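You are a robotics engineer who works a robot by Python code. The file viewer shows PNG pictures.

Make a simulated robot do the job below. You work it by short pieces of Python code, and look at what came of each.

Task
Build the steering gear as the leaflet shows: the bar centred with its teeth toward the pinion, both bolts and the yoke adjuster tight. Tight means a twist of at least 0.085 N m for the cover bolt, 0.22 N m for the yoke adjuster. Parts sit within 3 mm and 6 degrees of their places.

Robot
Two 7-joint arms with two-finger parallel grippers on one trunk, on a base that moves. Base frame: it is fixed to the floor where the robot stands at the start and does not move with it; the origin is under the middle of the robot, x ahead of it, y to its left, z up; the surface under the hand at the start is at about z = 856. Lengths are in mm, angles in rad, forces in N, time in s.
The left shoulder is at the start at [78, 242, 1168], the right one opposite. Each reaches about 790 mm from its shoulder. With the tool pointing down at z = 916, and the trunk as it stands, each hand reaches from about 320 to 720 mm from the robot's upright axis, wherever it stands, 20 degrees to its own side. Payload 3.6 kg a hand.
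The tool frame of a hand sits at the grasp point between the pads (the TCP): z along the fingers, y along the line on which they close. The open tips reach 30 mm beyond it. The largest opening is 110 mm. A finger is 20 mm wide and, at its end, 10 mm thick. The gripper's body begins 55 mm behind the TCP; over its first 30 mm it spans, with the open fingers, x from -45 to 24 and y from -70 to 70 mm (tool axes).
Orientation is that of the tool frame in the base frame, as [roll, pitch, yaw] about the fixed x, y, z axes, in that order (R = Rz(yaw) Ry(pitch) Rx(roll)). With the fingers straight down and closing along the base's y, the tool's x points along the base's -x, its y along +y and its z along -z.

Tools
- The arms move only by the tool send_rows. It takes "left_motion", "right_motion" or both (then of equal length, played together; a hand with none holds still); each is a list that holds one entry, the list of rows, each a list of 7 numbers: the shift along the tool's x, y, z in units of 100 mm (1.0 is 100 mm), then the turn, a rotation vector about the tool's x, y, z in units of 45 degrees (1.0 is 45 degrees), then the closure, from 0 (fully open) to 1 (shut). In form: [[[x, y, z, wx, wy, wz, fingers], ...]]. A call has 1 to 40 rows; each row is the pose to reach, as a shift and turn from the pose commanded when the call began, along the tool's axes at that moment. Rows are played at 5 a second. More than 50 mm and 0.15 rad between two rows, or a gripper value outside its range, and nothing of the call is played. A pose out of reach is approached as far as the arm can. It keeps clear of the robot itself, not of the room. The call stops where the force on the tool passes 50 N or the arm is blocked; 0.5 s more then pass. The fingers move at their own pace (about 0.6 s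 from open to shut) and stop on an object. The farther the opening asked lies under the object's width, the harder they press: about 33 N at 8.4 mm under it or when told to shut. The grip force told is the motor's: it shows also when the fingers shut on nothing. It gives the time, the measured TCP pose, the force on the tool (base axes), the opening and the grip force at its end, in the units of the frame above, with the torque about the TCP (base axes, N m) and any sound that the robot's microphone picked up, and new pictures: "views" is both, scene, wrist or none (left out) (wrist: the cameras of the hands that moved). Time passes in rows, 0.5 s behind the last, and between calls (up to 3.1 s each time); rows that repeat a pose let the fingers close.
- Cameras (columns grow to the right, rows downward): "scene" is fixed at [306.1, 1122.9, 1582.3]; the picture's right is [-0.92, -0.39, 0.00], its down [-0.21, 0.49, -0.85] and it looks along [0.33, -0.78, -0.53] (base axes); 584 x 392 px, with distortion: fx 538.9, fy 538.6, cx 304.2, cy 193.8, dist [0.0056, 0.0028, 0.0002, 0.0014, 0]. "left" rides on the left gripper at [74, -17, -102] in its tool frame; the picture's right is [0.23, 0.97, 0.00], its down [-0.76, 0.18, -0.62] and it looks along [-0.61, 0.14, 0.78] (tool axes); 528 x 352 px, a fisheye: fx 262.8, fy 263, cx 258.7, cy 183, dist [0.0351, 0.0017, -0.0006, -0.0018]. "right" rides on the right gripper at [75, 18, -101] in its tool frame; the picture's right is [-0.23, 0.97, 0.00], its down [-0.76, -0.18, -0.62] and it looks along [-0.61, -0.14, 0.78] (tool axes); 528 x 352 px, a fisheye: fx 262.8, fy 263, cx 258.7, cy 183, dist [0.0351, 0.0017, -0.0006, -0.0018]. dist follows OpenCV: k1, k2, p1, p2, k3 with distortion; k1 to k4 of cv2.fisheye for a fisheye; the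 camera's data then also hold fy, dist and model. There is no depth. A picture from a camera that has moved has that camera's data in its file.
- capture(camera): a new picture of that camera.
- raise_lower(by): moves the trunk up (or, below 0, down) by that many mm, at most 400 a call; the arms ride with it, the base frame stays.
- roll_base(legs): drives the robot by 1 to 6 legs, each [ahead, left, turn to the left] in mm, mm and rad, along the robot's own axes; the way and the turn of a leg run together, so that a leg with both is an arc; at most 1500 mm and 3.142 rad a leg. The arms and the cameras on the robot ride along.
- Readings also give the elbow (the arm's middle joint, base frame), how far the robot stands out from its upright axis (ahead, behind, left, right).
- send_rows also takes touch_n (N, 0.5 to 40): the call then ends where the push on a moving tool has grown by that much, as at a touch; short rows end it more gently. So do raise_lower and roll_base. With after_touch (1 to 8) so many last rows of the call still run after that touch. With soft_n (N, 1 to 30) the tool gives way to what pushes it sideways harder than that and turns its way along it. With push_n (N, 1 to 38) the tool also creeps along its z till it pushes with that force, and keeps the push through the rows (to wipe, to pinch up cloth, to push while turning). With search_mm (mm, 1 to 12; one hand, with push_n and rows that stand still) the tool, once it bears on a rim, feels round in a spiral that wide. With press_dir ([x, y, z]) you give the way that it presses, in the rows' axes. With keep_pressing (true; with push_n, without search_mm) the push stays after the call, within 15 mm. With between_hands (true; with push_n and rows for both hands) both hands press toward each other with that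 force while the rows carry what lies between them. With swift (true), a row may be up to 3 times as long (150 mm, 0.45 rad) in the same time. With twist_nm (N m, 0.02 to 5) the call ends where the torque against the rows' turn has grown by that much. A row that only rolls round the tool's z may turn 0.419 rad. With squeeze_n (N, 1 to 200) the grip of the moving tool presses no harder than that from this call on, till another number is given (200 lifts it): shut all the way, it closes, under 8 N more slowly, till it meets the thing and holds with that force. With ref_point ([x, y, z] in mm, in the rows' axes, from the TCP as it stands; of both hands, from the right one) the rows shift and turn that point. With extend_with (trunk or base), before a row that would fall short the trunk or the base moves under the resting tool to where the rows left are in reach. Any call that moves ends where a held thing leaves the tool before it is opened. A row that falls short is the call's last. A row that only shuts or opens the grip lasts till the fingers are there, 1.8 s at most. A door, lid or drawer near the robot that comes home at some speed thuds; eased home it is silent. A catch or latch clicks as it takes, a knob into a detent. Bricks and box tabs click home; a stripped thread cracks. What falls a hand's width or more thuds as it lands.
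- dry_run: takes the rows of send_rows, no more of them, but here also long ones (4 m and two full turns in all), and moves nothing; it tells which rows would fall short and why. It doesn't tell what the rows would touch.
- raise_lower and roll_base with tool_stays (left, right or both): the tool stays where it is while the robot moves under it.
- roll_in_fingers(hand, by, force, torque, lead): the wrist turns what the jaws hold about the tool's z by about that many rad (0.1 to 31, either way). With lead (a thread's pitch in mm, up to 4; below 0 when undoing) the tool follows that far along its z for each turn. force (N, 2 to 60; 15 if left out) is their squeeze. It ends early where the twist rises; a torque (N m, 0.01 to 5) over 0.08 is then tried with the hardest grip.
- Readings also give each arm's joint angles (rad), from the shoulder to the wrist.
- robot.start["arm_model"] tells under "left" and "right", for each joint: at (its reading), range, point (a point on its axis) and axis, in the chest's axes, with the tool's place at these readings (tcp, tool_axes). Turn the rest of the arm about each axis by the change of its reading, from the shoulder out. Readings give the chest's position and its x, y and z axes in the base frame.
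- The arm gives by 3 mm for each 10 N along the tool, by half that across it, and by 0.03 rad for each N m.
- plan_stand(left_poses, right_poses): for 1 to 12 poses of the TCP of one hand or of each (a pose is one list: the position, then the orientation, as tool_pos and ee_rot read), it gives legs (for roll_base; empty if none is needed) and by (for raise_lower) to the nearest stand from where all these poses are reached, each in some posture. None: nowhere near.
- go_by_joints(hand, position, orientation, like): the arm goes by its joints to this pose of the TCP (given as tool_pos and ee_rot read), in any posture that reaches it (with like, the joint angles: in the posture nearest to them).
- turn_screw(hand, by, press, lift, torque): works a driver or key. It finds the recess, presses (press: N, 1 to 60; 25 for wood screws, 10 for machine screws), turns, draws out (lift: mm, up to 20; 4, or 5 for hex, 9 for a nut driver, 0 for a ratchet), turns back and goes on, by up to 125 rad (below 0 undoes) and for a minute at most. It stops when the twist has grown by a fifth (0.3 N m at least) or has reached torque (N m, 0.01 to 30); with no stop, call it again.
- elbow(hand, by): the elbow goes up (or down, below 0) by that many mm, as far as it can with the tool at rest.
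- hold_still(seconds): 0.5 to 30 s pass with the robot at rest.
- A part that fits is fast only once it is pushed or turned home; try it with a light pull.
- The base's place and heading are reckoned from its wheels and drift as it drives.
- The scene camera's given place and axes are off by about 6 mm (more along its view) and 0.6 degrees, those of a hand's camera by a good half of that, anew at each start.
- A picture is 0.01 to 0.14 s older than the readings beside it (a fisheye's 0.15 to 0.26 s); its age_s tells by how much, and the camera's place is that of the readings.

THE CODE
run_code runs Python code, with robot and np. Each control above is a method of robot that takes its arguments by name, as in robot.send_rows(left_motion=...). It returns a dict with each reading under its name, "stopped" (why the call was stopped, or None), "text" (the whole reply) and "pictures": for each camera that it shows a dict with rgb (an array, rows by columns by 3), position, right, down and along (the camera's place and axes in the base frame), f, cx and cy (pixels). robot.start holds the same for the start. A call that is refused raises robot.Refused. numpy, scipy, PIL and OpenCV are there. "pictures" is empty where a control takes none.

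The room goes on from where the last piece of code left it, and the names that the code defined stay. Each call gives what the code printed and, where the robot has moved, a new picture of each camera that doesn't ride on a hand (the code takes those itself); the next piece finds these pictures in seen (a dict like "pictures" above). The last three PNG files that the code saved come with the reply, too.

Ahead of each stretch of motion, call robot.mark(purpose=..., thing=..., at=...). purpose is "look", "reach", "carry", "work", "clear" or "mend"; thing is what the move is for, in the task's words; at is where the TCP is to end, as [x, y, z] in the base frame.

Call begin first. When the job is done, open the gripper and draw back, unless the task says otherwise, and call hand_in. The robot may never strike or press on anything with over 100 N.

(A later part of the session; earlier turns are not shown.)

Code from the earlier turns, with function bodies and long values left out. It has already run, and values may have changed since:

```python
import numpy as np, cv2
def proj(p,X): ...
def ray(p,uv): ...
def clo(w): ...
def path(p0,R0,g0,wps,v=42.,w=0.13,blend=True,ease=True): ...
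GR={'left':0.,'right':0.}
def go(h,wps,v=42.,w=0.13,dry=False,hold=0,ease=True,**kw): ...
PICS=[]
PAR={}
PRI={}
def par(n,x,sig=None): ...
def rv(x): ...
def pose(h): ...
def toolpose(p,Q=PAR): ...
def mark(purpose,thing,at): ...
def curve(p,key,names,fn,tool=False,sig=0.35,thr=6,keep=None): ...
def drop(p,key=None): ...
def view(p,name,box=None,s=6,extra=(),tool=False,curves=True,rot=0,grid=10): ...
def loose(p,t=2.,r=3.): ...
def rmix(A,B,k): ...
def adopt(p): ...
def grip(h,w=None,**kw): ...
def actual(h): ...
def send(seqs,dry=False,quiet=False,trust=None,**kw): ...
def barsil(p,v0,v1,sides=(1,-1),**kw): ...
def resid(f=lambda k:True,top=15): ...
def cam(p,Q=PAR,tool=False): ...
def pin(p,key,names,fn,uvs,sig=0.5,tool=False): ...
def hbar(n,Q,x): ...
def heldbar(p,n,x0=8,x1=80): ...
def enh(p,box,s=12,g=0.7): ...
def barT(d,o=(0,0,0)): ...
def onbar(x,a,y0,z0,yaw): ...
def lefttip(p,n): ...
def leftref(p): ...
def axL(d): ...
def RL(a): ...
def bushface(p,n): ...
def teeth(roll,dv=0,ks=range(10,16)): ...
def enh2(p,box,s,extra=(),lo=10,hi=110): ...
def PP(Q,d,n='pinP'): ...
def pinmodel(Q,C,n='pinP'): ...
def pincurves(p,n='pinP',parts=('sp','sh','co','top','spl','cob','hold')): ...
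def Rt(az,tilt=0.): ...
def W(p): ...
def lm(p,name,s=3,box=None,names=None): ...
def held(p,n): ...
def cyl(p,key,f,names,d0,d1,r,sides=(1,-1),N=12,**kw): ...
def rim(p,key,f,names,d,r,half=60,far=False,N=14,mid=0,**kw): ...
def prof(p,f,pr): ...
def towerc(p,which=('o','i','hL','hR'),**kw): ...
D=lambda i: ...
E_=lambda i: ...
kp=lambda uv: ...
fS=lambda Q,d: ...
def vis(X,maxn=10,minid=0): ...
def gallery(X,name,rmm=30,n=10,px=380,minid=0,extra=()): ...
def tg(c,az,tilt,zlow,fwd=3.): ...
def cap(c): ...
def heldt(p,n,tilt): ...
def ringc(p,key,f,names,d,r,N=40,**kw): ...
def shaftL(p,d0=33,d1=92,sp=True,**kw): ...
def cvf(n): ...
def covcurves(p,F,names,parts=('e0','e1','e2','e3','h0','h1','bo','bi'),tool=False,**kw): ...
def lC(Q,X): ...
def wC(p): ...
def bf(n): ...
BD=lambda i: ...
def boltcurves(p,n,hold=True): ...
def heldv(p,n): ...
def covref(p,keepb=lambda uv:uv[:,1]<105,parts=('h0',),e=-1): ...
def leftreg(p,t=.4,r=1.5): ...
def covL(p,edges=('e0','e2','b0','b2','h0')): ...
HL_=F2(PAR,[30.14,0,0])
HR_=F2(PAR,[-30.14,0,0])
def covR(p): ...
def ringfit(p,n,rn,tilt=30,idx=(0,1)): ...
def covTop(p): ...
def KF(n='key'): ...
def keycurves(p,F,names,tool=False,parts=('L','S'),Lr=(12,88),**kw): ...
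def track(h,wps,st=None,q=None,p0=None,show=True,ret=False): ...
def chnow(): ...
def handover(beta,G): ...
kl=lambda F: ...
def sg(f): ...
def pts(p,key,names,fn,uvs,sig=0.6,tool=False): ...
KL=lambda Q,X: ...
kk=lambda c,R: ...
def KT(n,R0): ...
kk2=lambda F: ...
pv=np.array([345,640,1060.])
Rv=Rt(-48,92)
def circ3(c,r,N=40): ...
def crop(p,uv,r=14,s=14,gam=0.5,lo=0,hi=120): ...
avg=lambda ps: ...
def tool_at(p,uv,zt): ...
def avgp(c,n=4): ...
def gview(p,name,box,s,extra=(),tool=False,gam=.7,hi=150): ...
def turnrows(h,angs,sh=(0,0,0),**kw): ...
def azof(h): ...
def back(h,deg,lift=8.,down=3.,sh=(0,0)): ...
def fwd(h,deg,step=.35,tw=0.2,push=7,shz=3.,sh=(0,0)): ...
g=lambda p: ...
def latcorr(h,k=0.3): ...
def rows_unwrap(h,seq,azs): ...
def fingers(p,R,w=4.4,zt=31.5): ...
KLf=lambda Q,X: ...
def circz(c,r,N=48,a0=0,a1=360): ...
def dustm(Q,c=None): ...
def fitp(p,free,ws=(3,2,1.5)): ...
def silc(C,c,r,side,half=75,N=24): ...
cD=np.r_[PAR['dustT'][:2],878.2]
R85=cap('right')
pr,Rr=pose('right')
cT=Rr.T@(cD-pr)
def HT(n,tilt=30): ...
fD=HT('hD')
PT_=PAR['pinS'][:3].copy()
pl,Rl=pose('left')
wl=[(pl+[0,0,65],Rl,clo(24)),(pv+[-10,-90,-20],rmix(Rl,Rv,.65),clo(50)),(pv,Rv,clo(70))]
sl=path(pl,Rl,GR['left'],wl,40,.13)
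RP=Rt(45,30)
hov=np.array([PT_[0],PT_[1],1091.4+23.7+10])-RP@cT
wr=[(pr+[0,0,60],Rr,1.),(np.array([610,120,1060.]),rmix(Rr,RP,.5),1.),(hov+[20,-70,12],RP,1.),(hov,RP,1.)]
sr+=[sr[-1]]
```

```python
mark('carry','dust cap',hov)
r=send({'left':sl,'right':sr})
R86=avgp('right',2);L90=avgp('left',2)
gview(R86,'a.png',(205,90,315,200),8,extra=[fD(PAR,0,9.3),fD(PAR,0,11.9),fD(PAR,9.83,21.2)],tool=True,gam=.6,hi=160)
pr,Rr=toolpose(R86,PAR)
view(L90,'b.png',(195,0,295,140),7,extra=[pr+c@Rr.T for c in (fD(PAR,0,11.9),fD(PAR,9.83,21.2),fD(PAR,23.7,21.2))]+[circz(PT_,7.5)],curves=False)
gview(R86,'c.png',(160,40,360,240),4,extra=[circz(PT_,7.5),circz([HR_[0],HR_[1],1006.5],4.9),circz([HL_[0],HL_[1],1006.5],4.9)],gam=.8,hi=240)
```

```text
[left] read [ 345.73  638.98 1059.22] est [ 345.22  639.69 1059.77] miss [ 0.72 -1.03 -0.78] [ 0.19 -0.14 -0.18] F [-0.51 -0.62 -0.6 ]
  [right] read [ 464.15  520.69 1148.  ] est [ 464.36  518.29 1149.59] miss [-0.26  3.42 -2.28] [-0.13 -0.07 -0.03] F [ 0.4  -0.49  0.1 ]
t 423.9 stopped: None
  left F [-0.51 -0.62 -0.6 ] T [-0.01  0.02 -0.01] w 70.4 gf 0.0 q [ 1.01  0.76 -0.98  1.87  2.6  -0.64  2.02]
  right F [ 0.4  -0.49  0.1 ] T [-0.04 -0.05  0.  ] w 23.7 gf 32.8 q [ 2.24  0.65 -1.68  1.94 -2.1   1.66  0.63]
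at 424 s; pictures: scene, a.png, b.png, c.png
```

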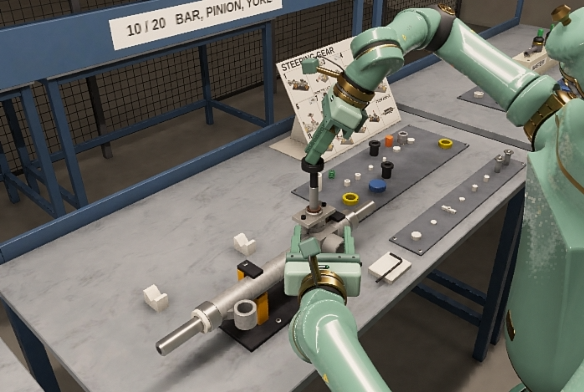

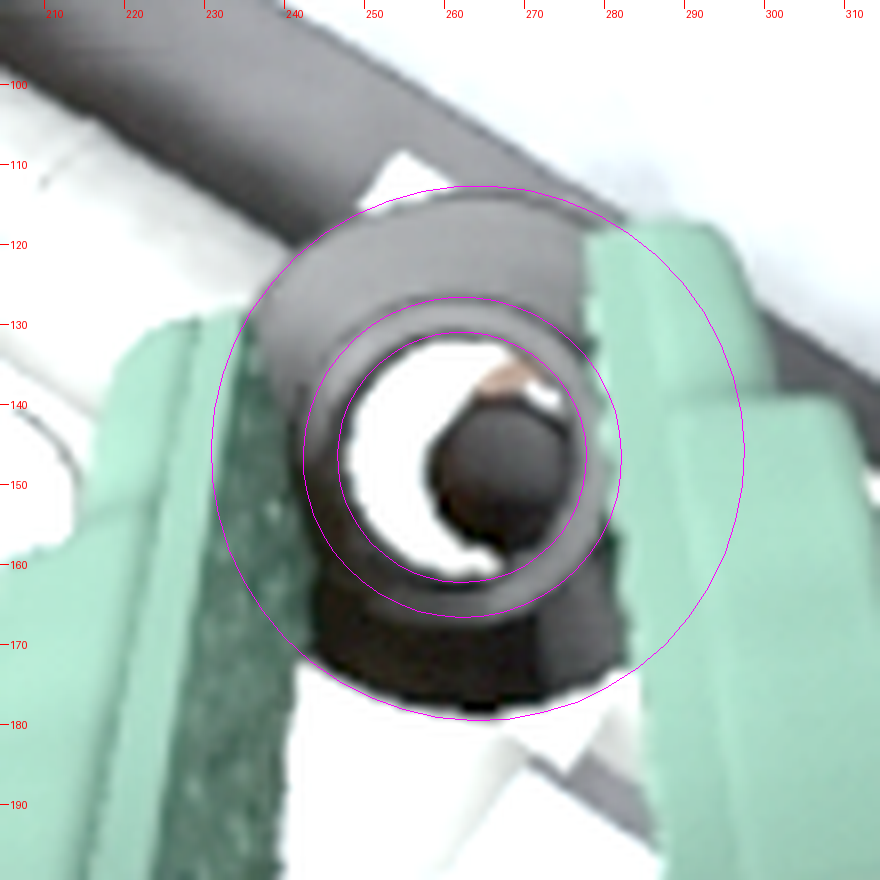

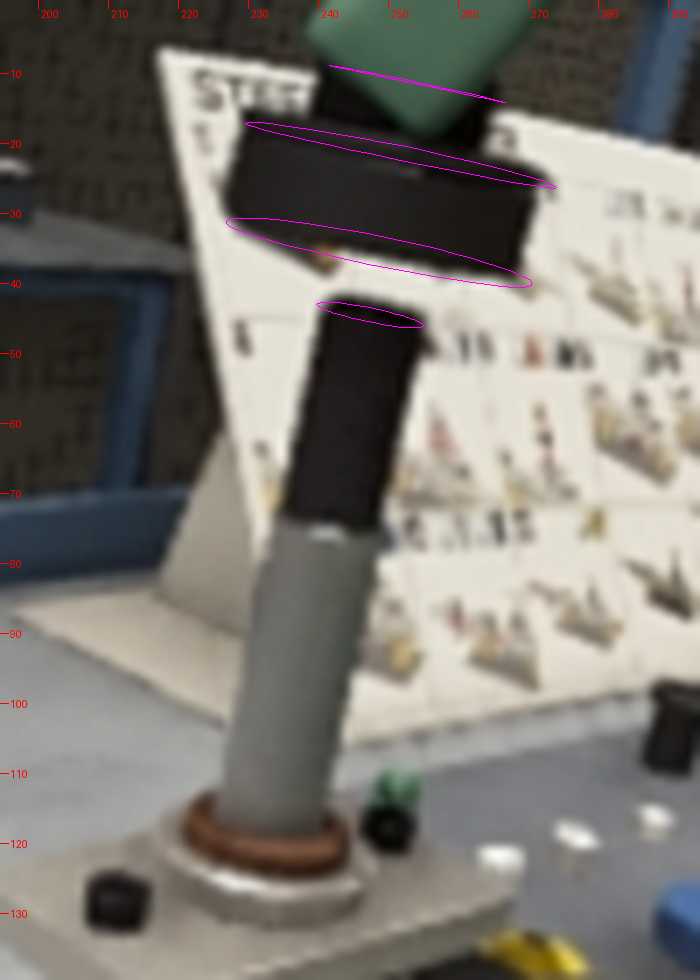

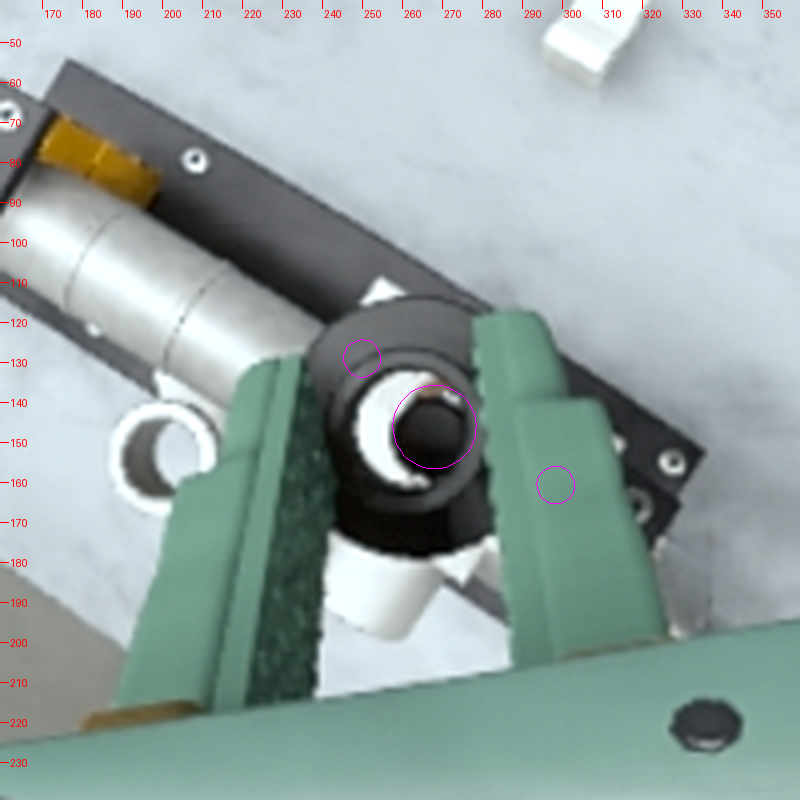

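```python
p=R86
curve(p,'h_bo',['hD'],lambda Q,C:fD(Q,0,9.2,30,-150,60),tool=True)
curve(p,'h_n',['hD'],lambda Q,C:fD(Q,0,11.95,16,-50,50),tool=True)
curve(p,'h_s1',['hD'],lambda Q,C:fD(Q,9.83,21.1,16,-40,40),tool=True)
curve(p,'h_s2',['hD'],lambda Q,C:fD(Q,9.83,21.1,16,150,215),tool=True)
PRI['hD'][1][:]=[2,1,.7,8,8]
fitp(p,['hD'],(2,1.5))
view(p,'a.png',(225,105,305,185),10,tool=True)
C=cam(p,PAR,True)
def offs(p,f,uv,d):
    """tool-frame vector from the held part's axis (at depth d) to the thing seen at uv at that depth"""
    C=cam(p,PAR,True);o=C[0] if not isinstance(C,dict) else C['position'];dr=ray(C,uv)
    c=f(PAR,d);n=f(PAR,d+1)-c;X=o+dr*((c-o)@n)/(dr@n);return X-c
o_=offs(p,fD,(267.2,148.4),32.);print(proj(C,fD(PAR,32.)[None]),o_,pose('right')[1]@o_)
```

```text
{'hD': array([-5.8 , -0.48, 27.69,  0.53,  9.78])}
Traceback (most recent call last):
  File "code230", line 14, in <module>
    o_=offs(p,fD,(267.2,148.4),32.);print(proj(C,fD(PAR,32.)[None]),o_,pose('right')[1]@o_)
                                                                       ~~~~~~~~~~~~~~~~^~~
ValueError: matmul: Input operand 1 has a mismatch in its core dimension 0, with gufunc signature (n?,k),(k,m?)->(n?,m?) (size 1 is different from 3)
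at 424 s; pictures: a.png
```

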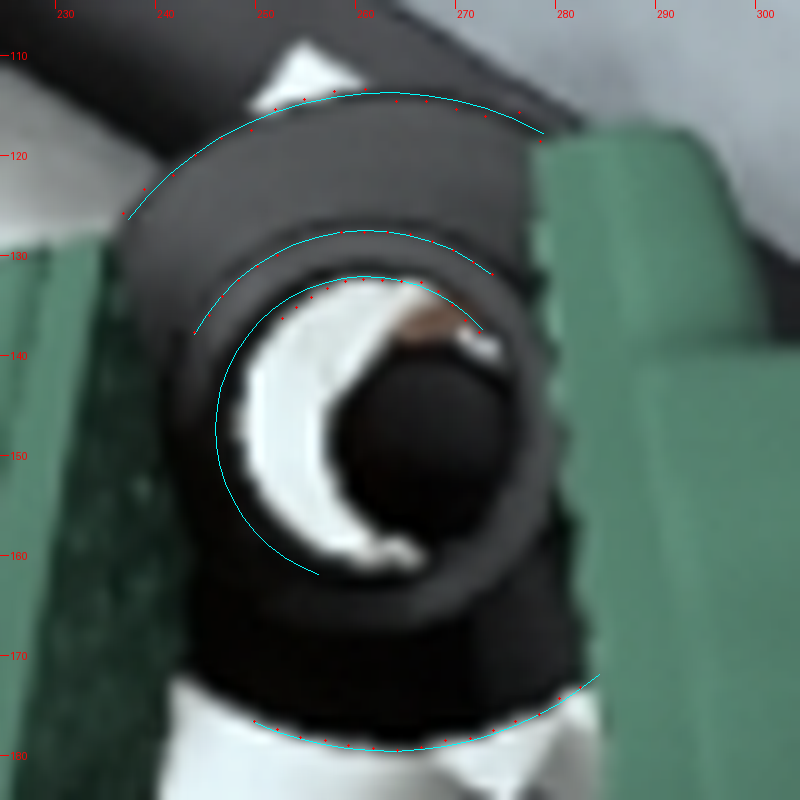

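```python
drop(R86);PAR['hD'][:]=[-5.35,-0.1,27.2,0,0]
def offs(p,f,uv,d):
    C=cam(p,PAR,True);o=C[0] if not isinstance(C,dict) else C['position'];dr=np.ravel(ray(C,uv))
    c=f(PAR,d);n=f(PAR,d+1)-c;X=o+dr*((c-o)@n)/(dr@n);return X-c
o_=offs(p,fD,(267.2,148.4),32.);print(proj(C,np.array([fD(PAR,0.),fD(PAR,32.)])),o_,pose('right')[1]@o_)
pr,Rr=pose('right');print(pr+Rr@fD(PAR,0))
view(p,'a.png',(225,105,305,185),10,tool=True,extra=[fD(PAR,0,9.2),fD(PAR,0,11.9),fD(PAR,9.83,21.1),fD(PAR,32,7.5)+o_,fD(PAR,9,9.2)])
```

```text
[[261.65 147.18]
 [266.38 145.97]] [-1.58  0.24 -0.91] [-1.12 -1.46  0.  ]
[ 470.65  524.67 1123.36]
at 424 s; pictures: a.png
```

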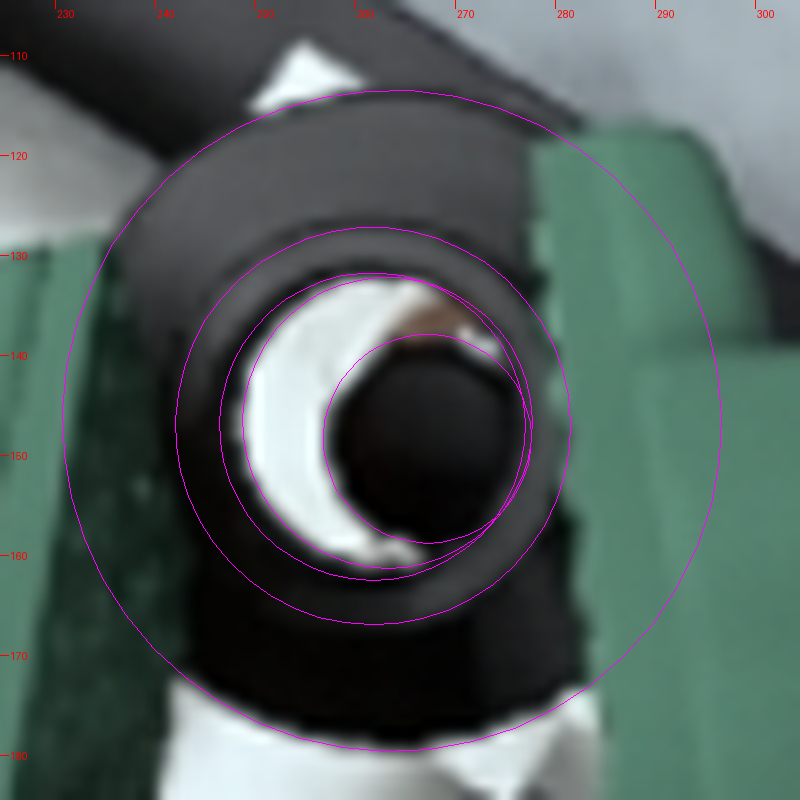

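```python
d_=Rr@o_;p1=pr+d_;RP_=Rr.copy()
top0=(pr+Rr@fD(PAR,0))[2]
pd=lambda z:np.array([p1[0],p1[1],pr[2]+(z-top0)])
mark('carry','dust cap',pd(1024))
r=go('right',[(pd(1112),RP_,1.),(pd(1030),RP_,1.)],v=20,touch_n=5)
R87=avgp('right',2);L91=avgp('left',2)
gview(R87,'a.png',(205,90,315,200),7,extra=[fD(PAR,0,9.3),fD(PAR,0,11.9),fD(PAR,9.83,21.2)],tool=True,gam=.6,hi=160)
view(L91,'b.png',(195,20,295,150),7,curves=False)
```

```text
[right] read [ 464.4   518.98 1126.1 ] est [ 463.27  516.87 1126.15] miss [ 1.2   2.21 69.86] [-0.24 -0.05 -0.1 ] F [ 0.08 -0.5  -0.1 ]
t 425.8 stopped: stopped in row 3 (right hand): the force on the tool changed by as much as was asked; the commanded pose now lies on the row's line, as far along as the tool got
  right F [ 0.08 -0.5  -0.1 ] T [-0.02  0.   -0.01] w 23.7 gf 33.7 q [ 2.2   0.66 -1.7   1.97 -2.14  1.63  0.68]
at 426 s; pictures: scene, a.png, b.png
```

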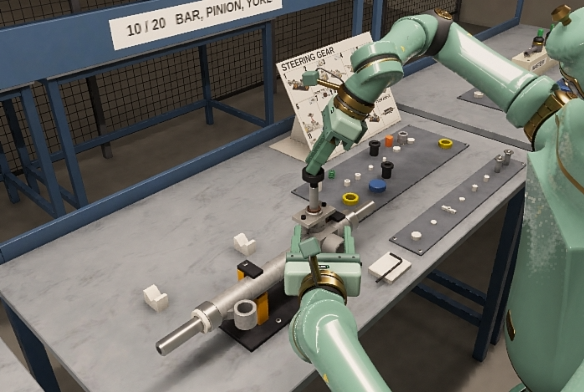

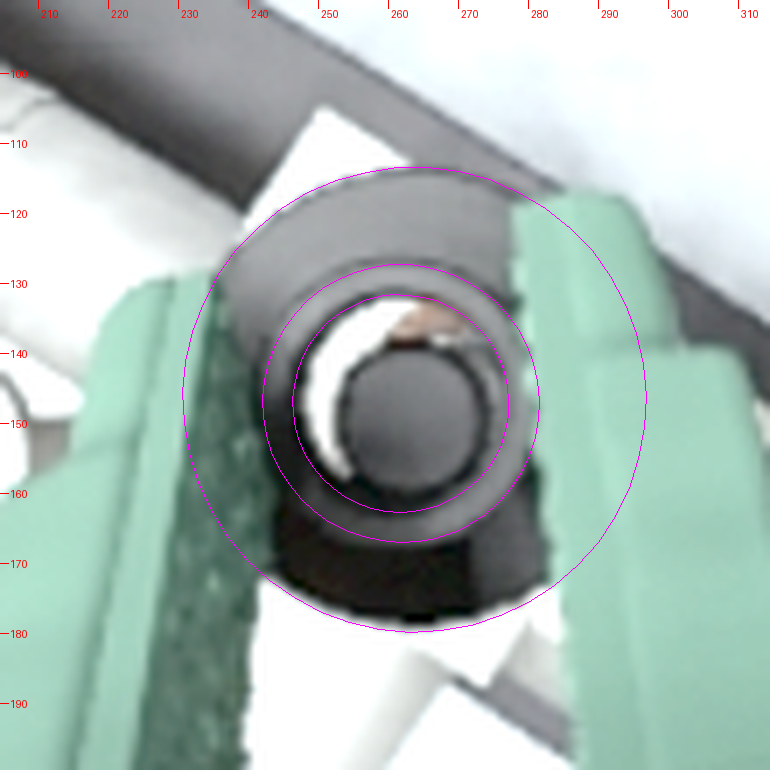

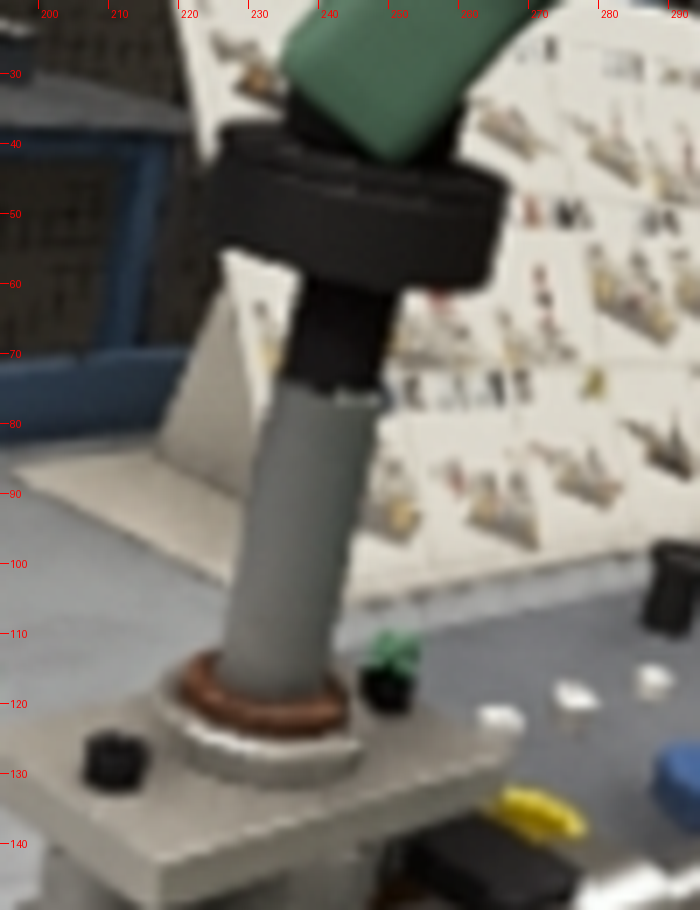

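```python
pr,Rr=pose('right');o_=offs(R87,fD,(263.4,149.4),10.);d_=Rr@o_;print(d_)
p1=pr+d_;top0=(pr+Rr@fD(PAR,0))[2];print(top0)
pd=lambda z:np.array([p1[0],p1[1],pr[2]+(z-top0)])
r=send({'right':[(pd(top0+0.7),RP_,1.)]+[(pd(z),RP_,1.) for z in np.linspace(top0-3,1030,6)]},touch_n=6)
R88=avgp('right',2);L92=avgp('left',2)
gview(R88,'a.png',(205,90,315,200),7,extra=[fD(PAR,0,9.3),fD(PAR,0,11.9),fD(PAR,9.83,21.2)],tool=True,gam=.6,hi=160)
view(L92,'b.png',(195,20,295,150),7,curves=False)
```

```text
[-1.37 -0.98  0.  ]
1099.918703221088
  [right] read [ 463.68  517.37 1057.7 ] est [ 462.07  516.04 1056.38] miss [1.8  1.46 1.46] [-0.28  0.07 -0.18] F [ 0.39 -0.17  0.  ]
t 429.2 stopped: None
  right F [ 0.39 -0.17  0.  ] T [-0.03  0.01  0.02] w 23.7 gf 32.8 q [ 2.06  0.68 -1.75  2.05 -2.29  1.54  0.81]
at 429 s; pictures: scene, a.png, b.png
```

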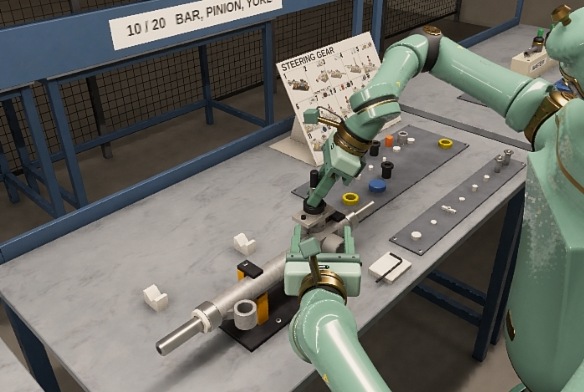

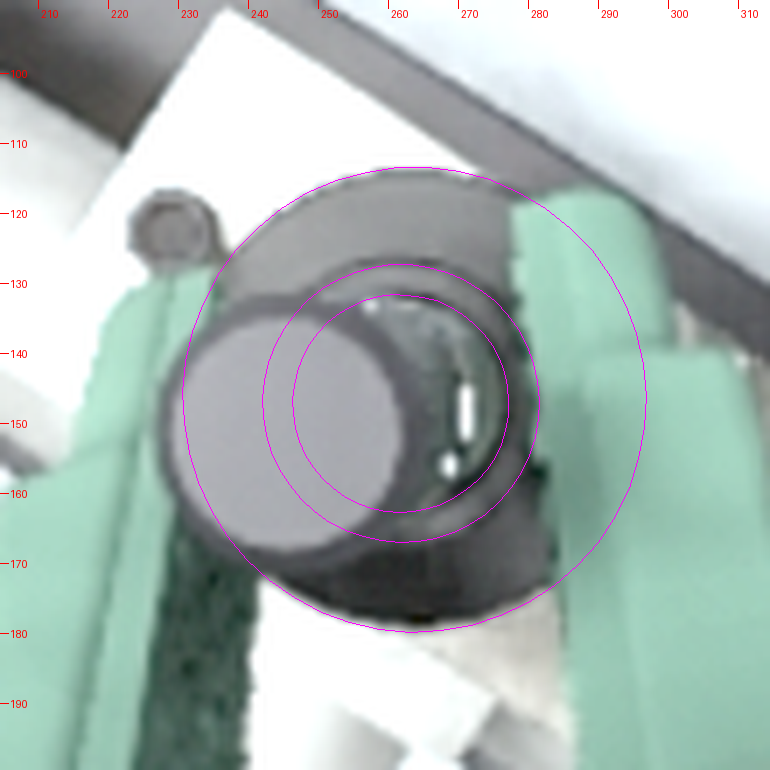

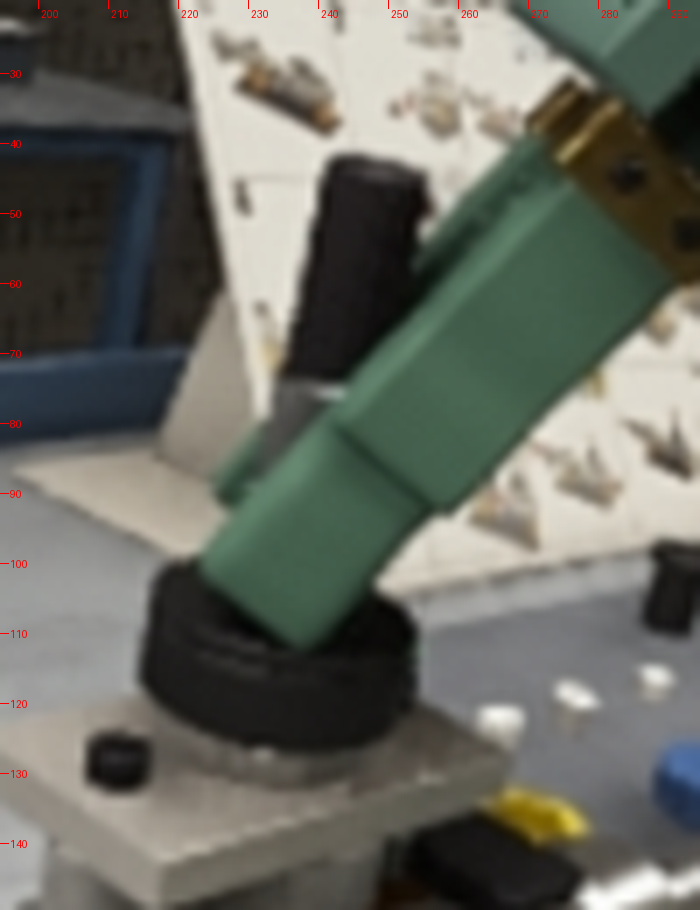

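```python
mark('work','dust cap',pd(1023))
r=send({'right':[(pd(z),RP_,1.) for z in np.arange(1028,1009,-2.)]},touch_n=17)
print([l for l in r['text'].split('\n') if 'sound' in l or 'hear' in l])
L93=avgp('left',2);R89=avgp('right',2)
view(L93,'b.png',(195,70,275,150),10,curves=False)
pa,Ra=actual('right');print(pa+Ra@fD(PAR,0))
gview(R89,'a.png',(205,90,315,200),7,extra=[fD(PAR,0,9.3),fD(PAR,0,11.9),fD(PAR,9.83,21.2)],tool=True,gam=.6,hi=160)
```

```text
[right] read [ 462.57  518.02 1049.4 ] est [ 461.89  515.89 1049.4 ] miss [ 0.71  2.14 13.16] [ 0.12 -0.42 -0.04] F [-0.29 -1.5   1.1 ]
t 431.5 stopped: stopped in row 9 (right hand): the force on the tool changed by as much as was asked; the commanded pose now lies on the row's line, as far along as the tool got
  right F [-0.29 -1.5   1.1 ] T [0.05 0.02 0.  ] w 23.7 gf 33.0 q [ 2.04  0.68 -1.76  2.06 -2.32  1.54  0.82]
  > heard: snap
['heard: snap']
[ 469.05  524.45 1023.22]
at 432 s; pictures: scene, b.png, a.png
```

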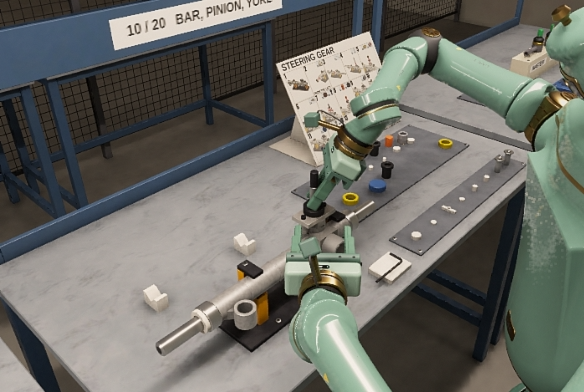

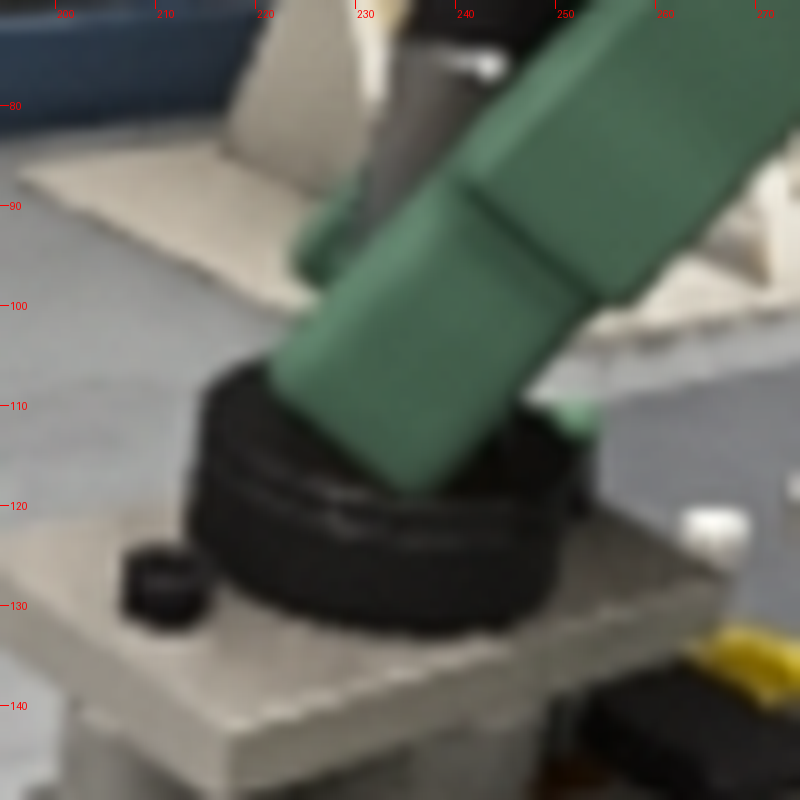

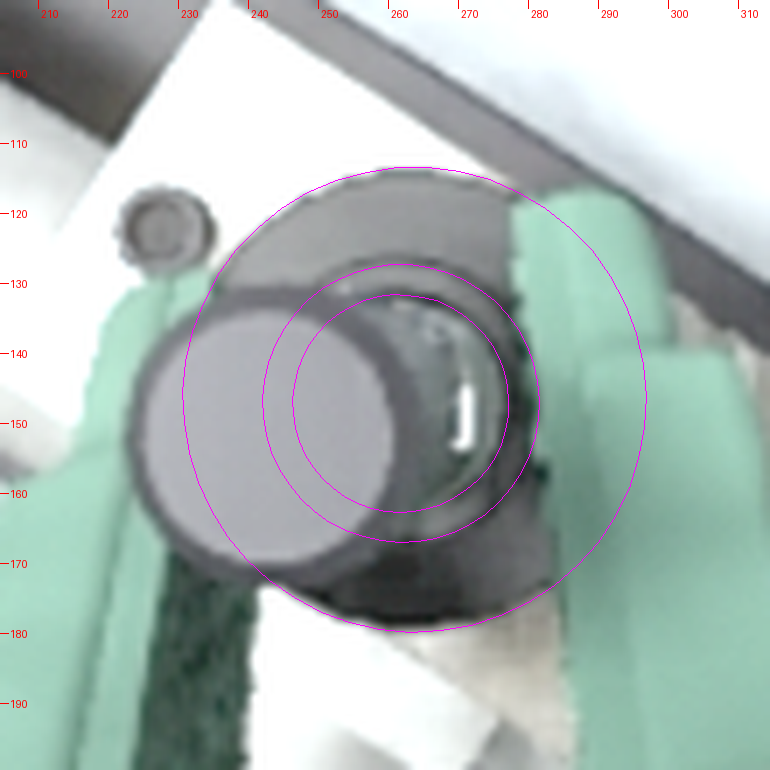

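```python
pr,Rr=pose('right')
r=send({'right':[(pr+[0,0,z],Rr,1.) for z in(1.5,3,4.5,6)]},touch_n=4)
gallery(PAR['orange']-[0,0,12],'a.png',26,10)
print(PAR['rorange'],PAR['ryoke'])
```

```text
[right] read [ 462.18  517.65 1051.5 ] est [ 461.89  515.89 1051.5 ] miss [ 0.31  1.75 -3.9 ] [-0.31 -0.12 -0.15] F [ 0.01 -1.17  1.2 ]
t 432.7 stopped: stopped in row 3 (right hand): the force on the tool changed by as much as was asked; the commanded pose now lies on the row's line, as far along as the tool got
  right F [ 0.01 -1.17  1.2 ] T [ 0.01 -0.02  0.  ] w 23.7 gf 32.5 q [ 2.05  0.68 -1.75  2.06 -2.31  1.54  0.82]
  > heard: pop
[11.16] [14.77  9.47]
at 433 s; pictures: scene, a.png
```

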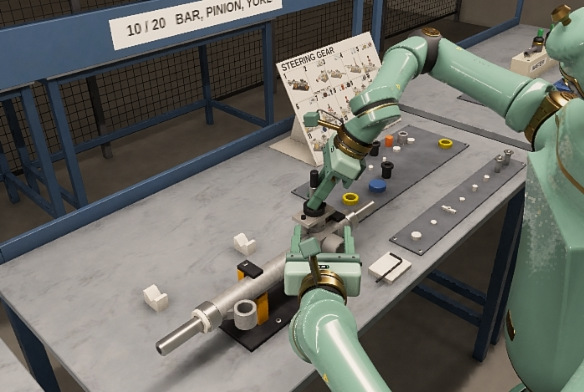

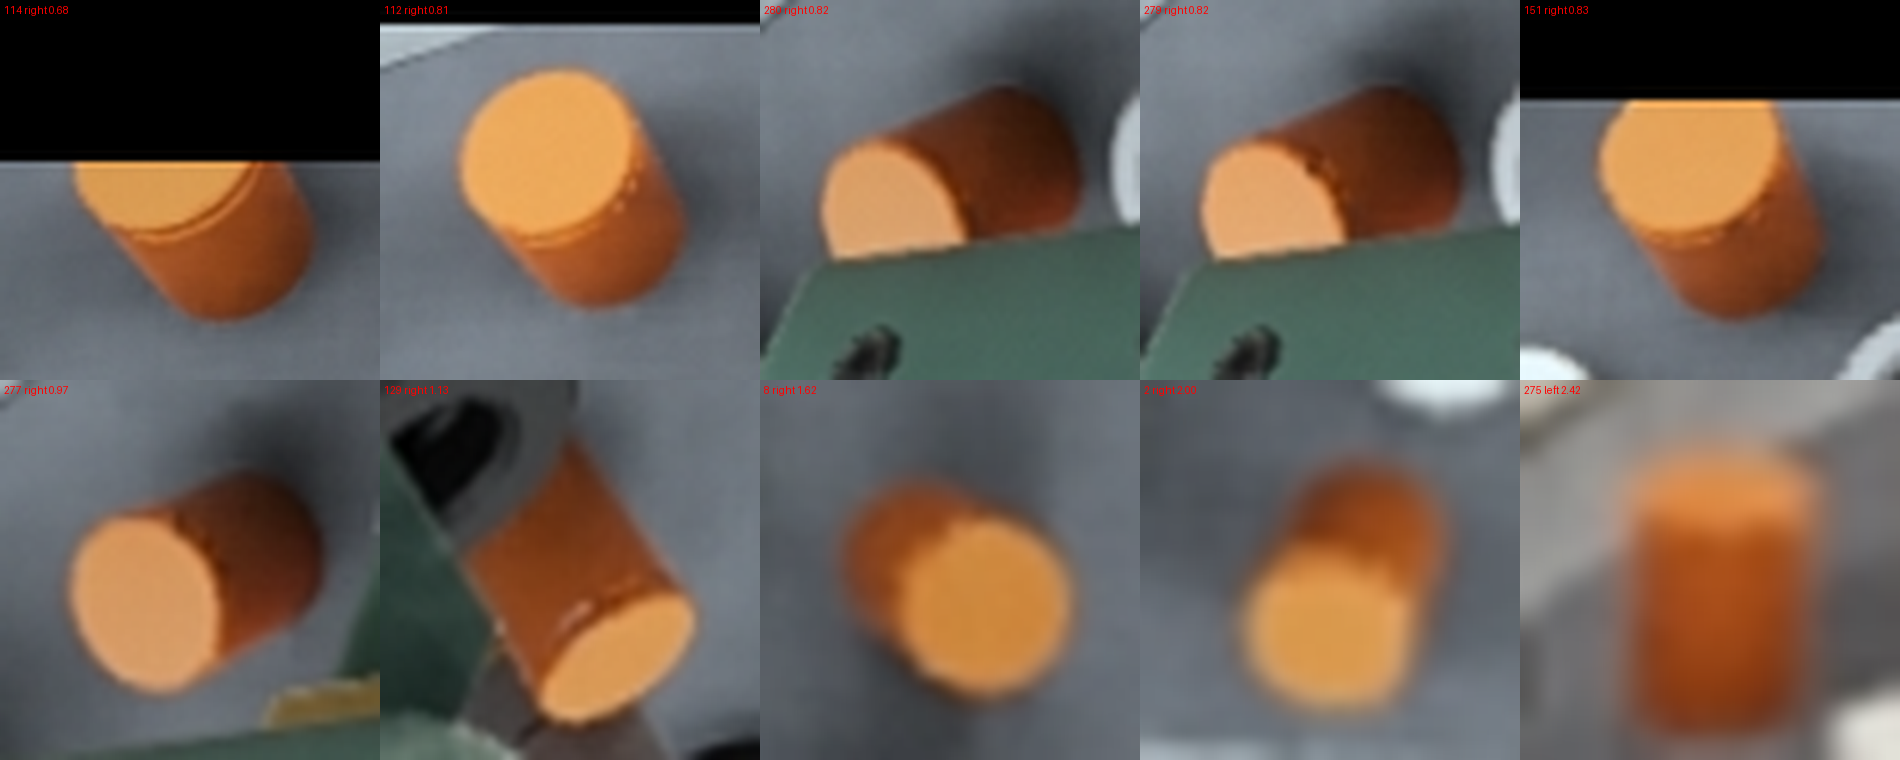

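```python
mark('mend','dust cap',pd(1023))
r=send({'right':[(pd(1030),RP_,1.),(pd(1034),RP_,1.)]},quiet=True)
r=send({'right':[(pd(z),RP_,1.) for z in [1030,1027]+list(np.arange(1025,1007,-2.))]},touch_n=20)
L94=avgp('left',2);view(L94,'b.png',(195,70,275,150),8,curves=False)
```

```text
Traceback (most recent call last):
  File "code236", line 2, in <module>
    r=send({'right':[(pd(1030),RP_,1.),(pd(1034),RP_,1.)]},quiet=True)
Refused: row 1 steps farther than a row can; nothing moved
at 433 s; pictures: scene
```

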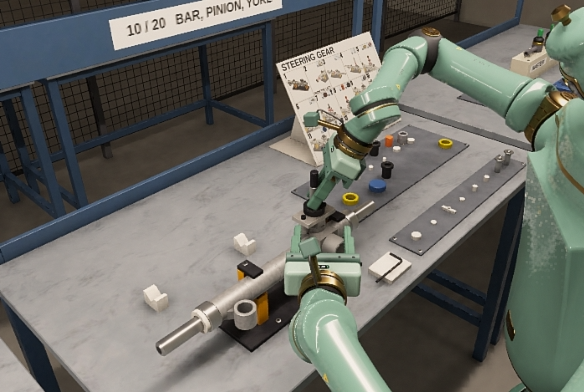

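```python
pxy=pose('right')[0][:2].copy();dz=-(RP_@fD(PAR,0))[2];print(dz)
pd=lambda z,pxy=pxy,dz=dz:np.array([pxy[0],pxy[1],z+dz])
mark('mend','dust cap',pd(1023))
r=send({'right':[(pd(1030),RP_,1.),(pd(1034),RP_,1.)]},quiet=True)
r=send({'right':[(pd(z),RP_,1.) for z in [1030,1027]+list(np.arange(1025,1007,-2.))]},touch_n=20)
L94=avgp('left',2);view(L94,'b.png',(195,70,275,150),8,curves=False)
```

```text
26.23482278417615
  [right] read [ 461.56  516.76 1050.4 ] est [ 461.89  515.89 1050.4 ] miss [-0.32  0.89 15.16] [ 0.73 -0.46  0.31] F [-0.54  2.57  2.5 ]
t 435.8 stopped: stopped in row 9 (right hand): the force on the tool changed by as much as was asked; the commanded pose now lies on the row's line, as far along as the tool got
  right F [-0.54  2.57  2.5 ] T [ 0.08 -0.    0.  ] w 23.7 gf 33.9 q [ 2.04  0.69 -1.75  2.07 -2.33  1.53  0.82]
  > heard: snap
at 436 s; pictures: scene, b.png
```

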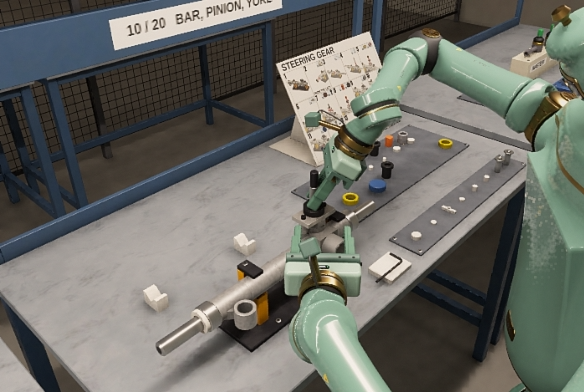

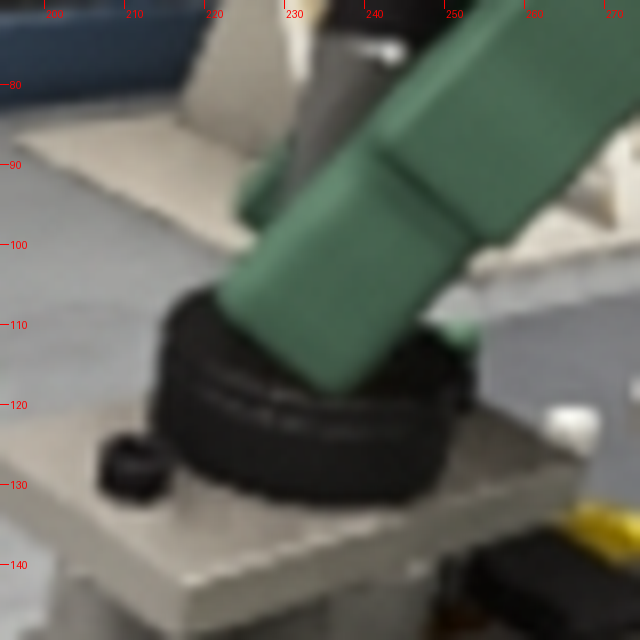

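```python
cO=PAR['orange'].copy();pr,Rr=pose('right')
def gpose(c,az,tilt,zt=20.):
    R=Rt(az,tilt);return np.array(c,float)-R@[0,0,zt],R
for az,tilt in((-10,0),(-10,12),(-20,15)):
    gp,gR=gpose(cO,az,tilt,20)
    wr=[(pr+Rr@[-18,0,-38],Rr,clo(40)),(pr+[-10,-90,50],Rr,clo(40)),(np.array([600,150,1040.]),rmix(Rr,gR,.6),clo(40)),(gp+[0,0,45],gR,clo(40))]
    sr=[(pr,Rr,clo(32)),(pr,Rr,clo(38))]+path(pr,Rr,clo(38),wr,44,.13)
    print(az,tilt,len(sr));send({'right':sr+[(gp,gR,clo(36))]},dry=True)
print(track('right',wr))
```

```text
-10 0 19
every row is in reach
-10 12 19
every row is in reach
-20 15 19
every row is in reach
[ 437.  491. 1074.] margin (0.33, 4, 0.0) q [ 2.11  0.74 -1.72  2.19 -2.27  1.61  0.84] elbow [ 472.  154. 1251.] (38, 'palm', 'pinion')
[ 452.  426. 1100.] margin (0.21, 4, 0.0) q [ 2.1   0.98 -1.59  2.3  -2.24  1.72  0.64] elbow [ 463.   82. 1234.] (73, 'palm', 'pinion')
[ 600.  150. 1040.] margin (0.19, 4, 0.0) q [ 1.29  1.69 -0.98  2.03 -2.24  1.7   0.37] elbow [ 349.  -84. 1183.] (106, 'palm', 'pinion')
[687. -48. 946.] margin (0.54, 4, 0.0) q [ 0.47  1.72 -0.62  1.3  -1.87  1.29  0.3 ] elbow [ 362.  -72. 1198.] (130, 'palm', 'bench')
[ 0.47  1.72 -0.62  1.3  -1.87  1.29  0.3 ]
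at 436 s; pictures: scene
```

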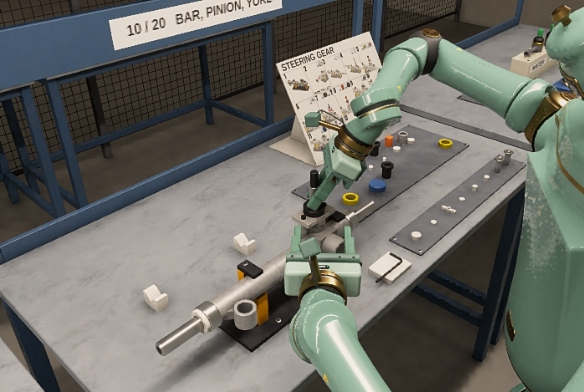

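```python
gpO,gRO=gpose(cO,25,0,19)
wr=[(pr+Rr@[-18,0,-38],Rr,clo(40)),(pr+[-10,-90,45],Rr,clo(40)),(np.array([600,150,1030.]),rmix(Rr,gRO,.6),clo(40)),(gpO+[0,0,40],gRO,clo(40))]
sr=[(pr,Rr,clo(32)),(pr,Rr,clo(38))]+path(pr,Rr,clo(38),wr,44,.13);sr+=[sr[-1]]
send({'right':sr+[(gpO,gRO,clo(36))]},dry=True)
mark('reach','orange cap',gpO)
r=send({'right':sr})
R90=cap('right');L95=avgp('left',2);loose(R90,4,2)
par('orT',cO,[1,1,1]);par('orD',[11.16],[1])
om=lambda Q:[circz(Q['orT'],Q['orD'][0]),circz(np.r_[Q['orT'][:2],854.5],Q['orD'][0])]
uv=proj(cam(R90,PAR,False),cO[None])[0]
view(R90,'a.png',(int(uv[0]-90),max(0,int(uv[1]-60)),int(uv[0]+90),int(uv[1]+60)),5,extra=om(PAR)+[circz(PAR['yoke'],14.77)],curves=False)
view(L95,'b.png',(195,30,275,150),7,curves=False)
```

```text
every row is in reach
  [right] read [693.77 -46.73 939.29] est [692.24 -48.84 940.59] miss [ 2.23  2.98 -1.86] [ 0.08 -0.13  0.14] F [-0.44  0.05  0.6 ]
t 440.9 stopped: None
  right F [-0.44  0.05  0.6 ] T [ 0.01 -0.04  0.02] w 39.7 gf 0.1 q [ 1.95  1.43 -2.    0.89 -1.92  1.7  -0.9 ]
at 441 s; pictures: scene, a.png, b.png
```

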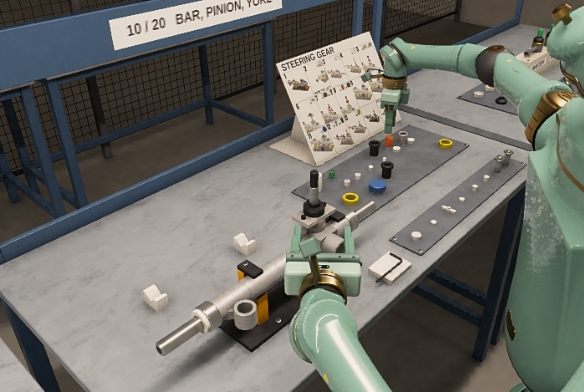

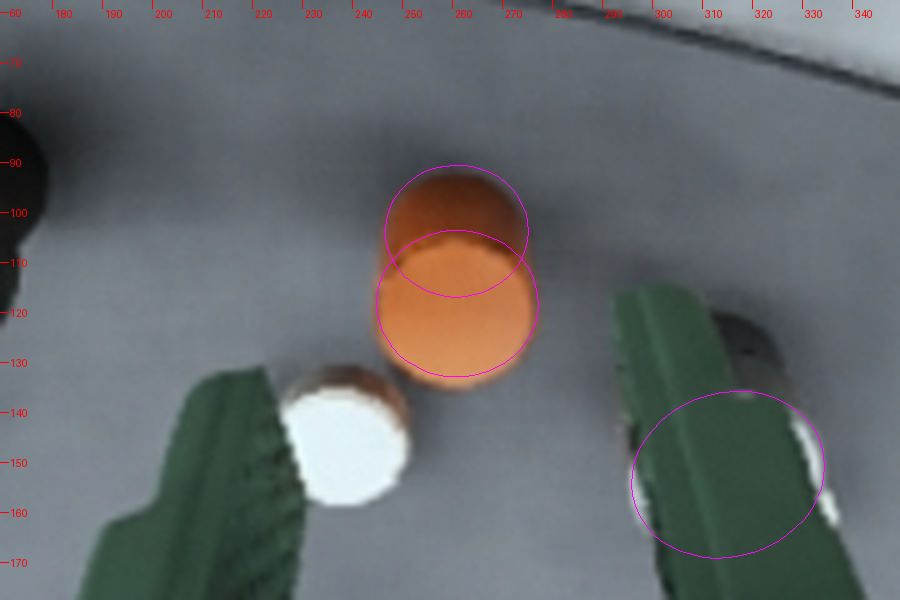

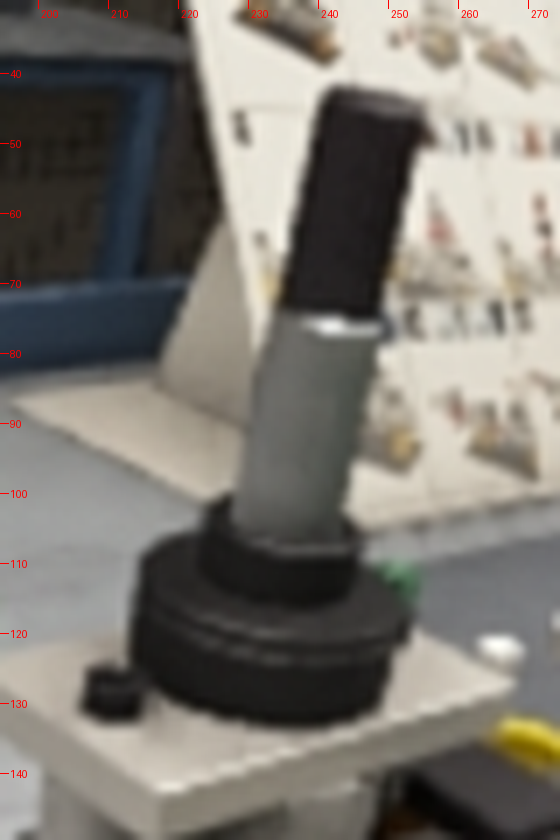

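```python
p=R90;e='e%d'%p['id'];PRI[e][1][:]=[4,4,1.5,2,2,2]
curve(p,'o_t',['orT','orD'],lambda Q,C:circz(Q['orT'],Q['orD'][0]))
curve(p,'o_b',['orT','orD'],lambda Q,C:silc(C,np.r_[Q['orT'][:2],854.5],Q['orD'][0],'near',60))
fitp(p,[e,'orD'])
view(p,'a.png',(230,80,290,145),10)
adopt(p)
r=go('right',[(gpO+[0,0,12],gRO,clo(36)),(gpO,gRO,clo(34))],v=20,hold=1,touch_n=5)
R91=cap('right');view(R91,'b.png',(210,90,310,190),7,extra=om(PAR),curves=False)
```

```text
{'e299': array([ 1.16, -0.24, -0.94,  0.01,  0.77,  0.  ]), 'orD': array([10.91])}
  [right] read [692.28 -49.42 900.28] est [691.65 -49.71 901.06] miss [ 0.7   0.31 -0.86] [-0.01  0.08  0.14] F [-0.26  0.12  0.2 ]
t 442.9 stopped: None
  right F [-0.26  0.12  0.2 ] T [-0.02 -0.01  0.03] w 33.8 gf 0.0 q [ 1.8   1.4  -2.    0.85 -1.78  1.56 -0.87]
at 443 s; pictures: scene, a.png, b.png
```

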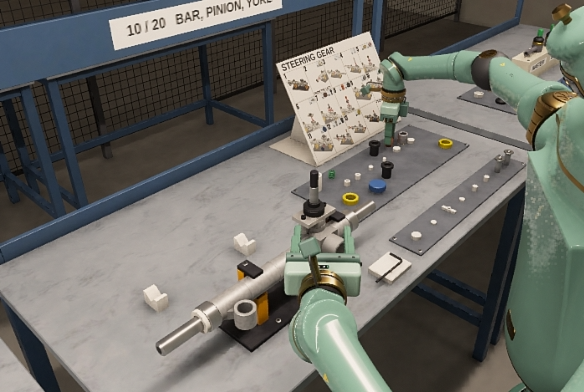

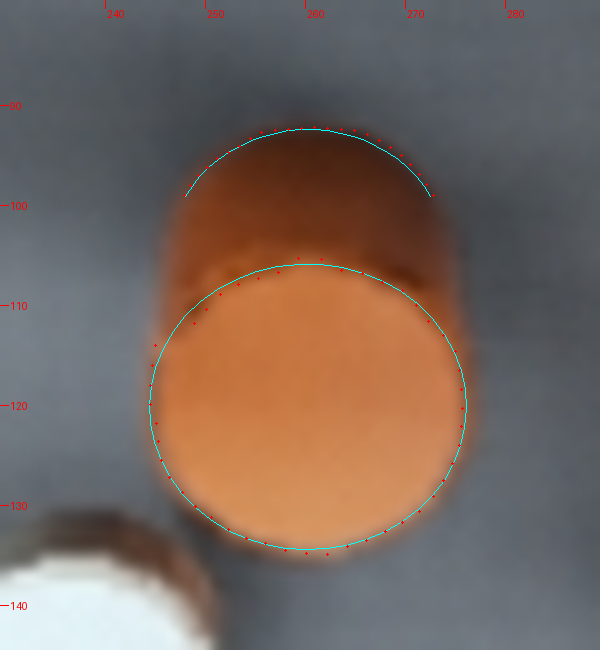

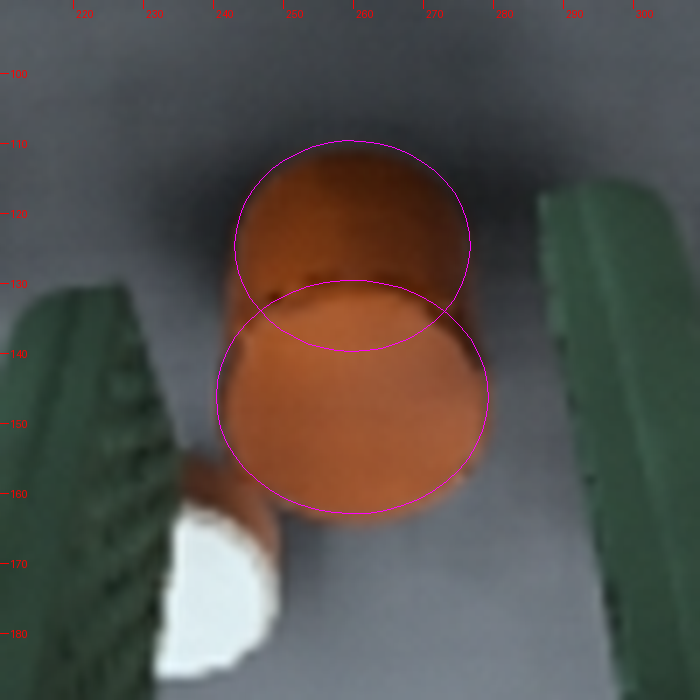

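```python
r=grip('right',None)
pr,Rr=pose('right');RO=Rt(42,0);hov=np.array([PT_[0]-0.7,PT_[1]-0.7,1091.4+7+46.6])
wr=[(pr+[0,0,55],Rr,1.),(np.array([610,150,1060.]),rmix(Rr,RO,.5),1.),(hov+[20,-70,12],RO,1.),(hov,RO,1.)]
sr=path(pr,Rr,1.,wr,44,.13);sr+=[sr[-1]]
send({'right':sr+[(hov-[0,0,35],RO,1.)]},dry=True)
mark('carry','orange cap',hov-[0,0,30])
r=send({'right':sr})
R92=avgp('right',2);L96=avgp('left',2)
par('hO',[-0.5,0,18.6,0,0],[1,.5,1,10,10]);fO=HT('hO',0)
view(R92,'a.png',(220,60,300,175),8,extra=[fO(PAR,0,10.9),fO(PAR,27.6,10.9),fO(PAR,35,7.5),fO(PAR,65,7.5)],tool=True,curves=False)
view(L96,'b.png',(220,0,290,90),10,curves=False)
```

```text
[right] read [691.78 -48.98 900.68] est [691.66 -49.64 901.02] miss [ 0.14  0.73 -0.37] [-0.06  0.17  0.11] F [-0.06 -0.28  0.13]
t 443.4 stopped: None
  right F [-1.11  0.11  0.3 ] T [ 0.03  0.01 -0.03] w 20.4 gf 33.3 q [ 1.81  1.4  -2.    0.86 -1.78  1.56 -0.87]
every row is in reach
  [right] read [ 471.54  524.57 1145.61] est [ 470.82  523.33 1145.18] miss [1.06 1.75 0.6 ] [-0.04  0.06 -0.13] F [-0.54  0.01  0.6 ]
t 447.7 stopped: None
  right F [-0.54  0.01  0.6 ] T [-0.01  0.03 -0.02] w 20.4 gf 32.7 q [ 2.14  0.44 -1.62  1.43 -1.98  2.17  0.13]
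at 448 s; pictures: scene, a.png, b.png
```

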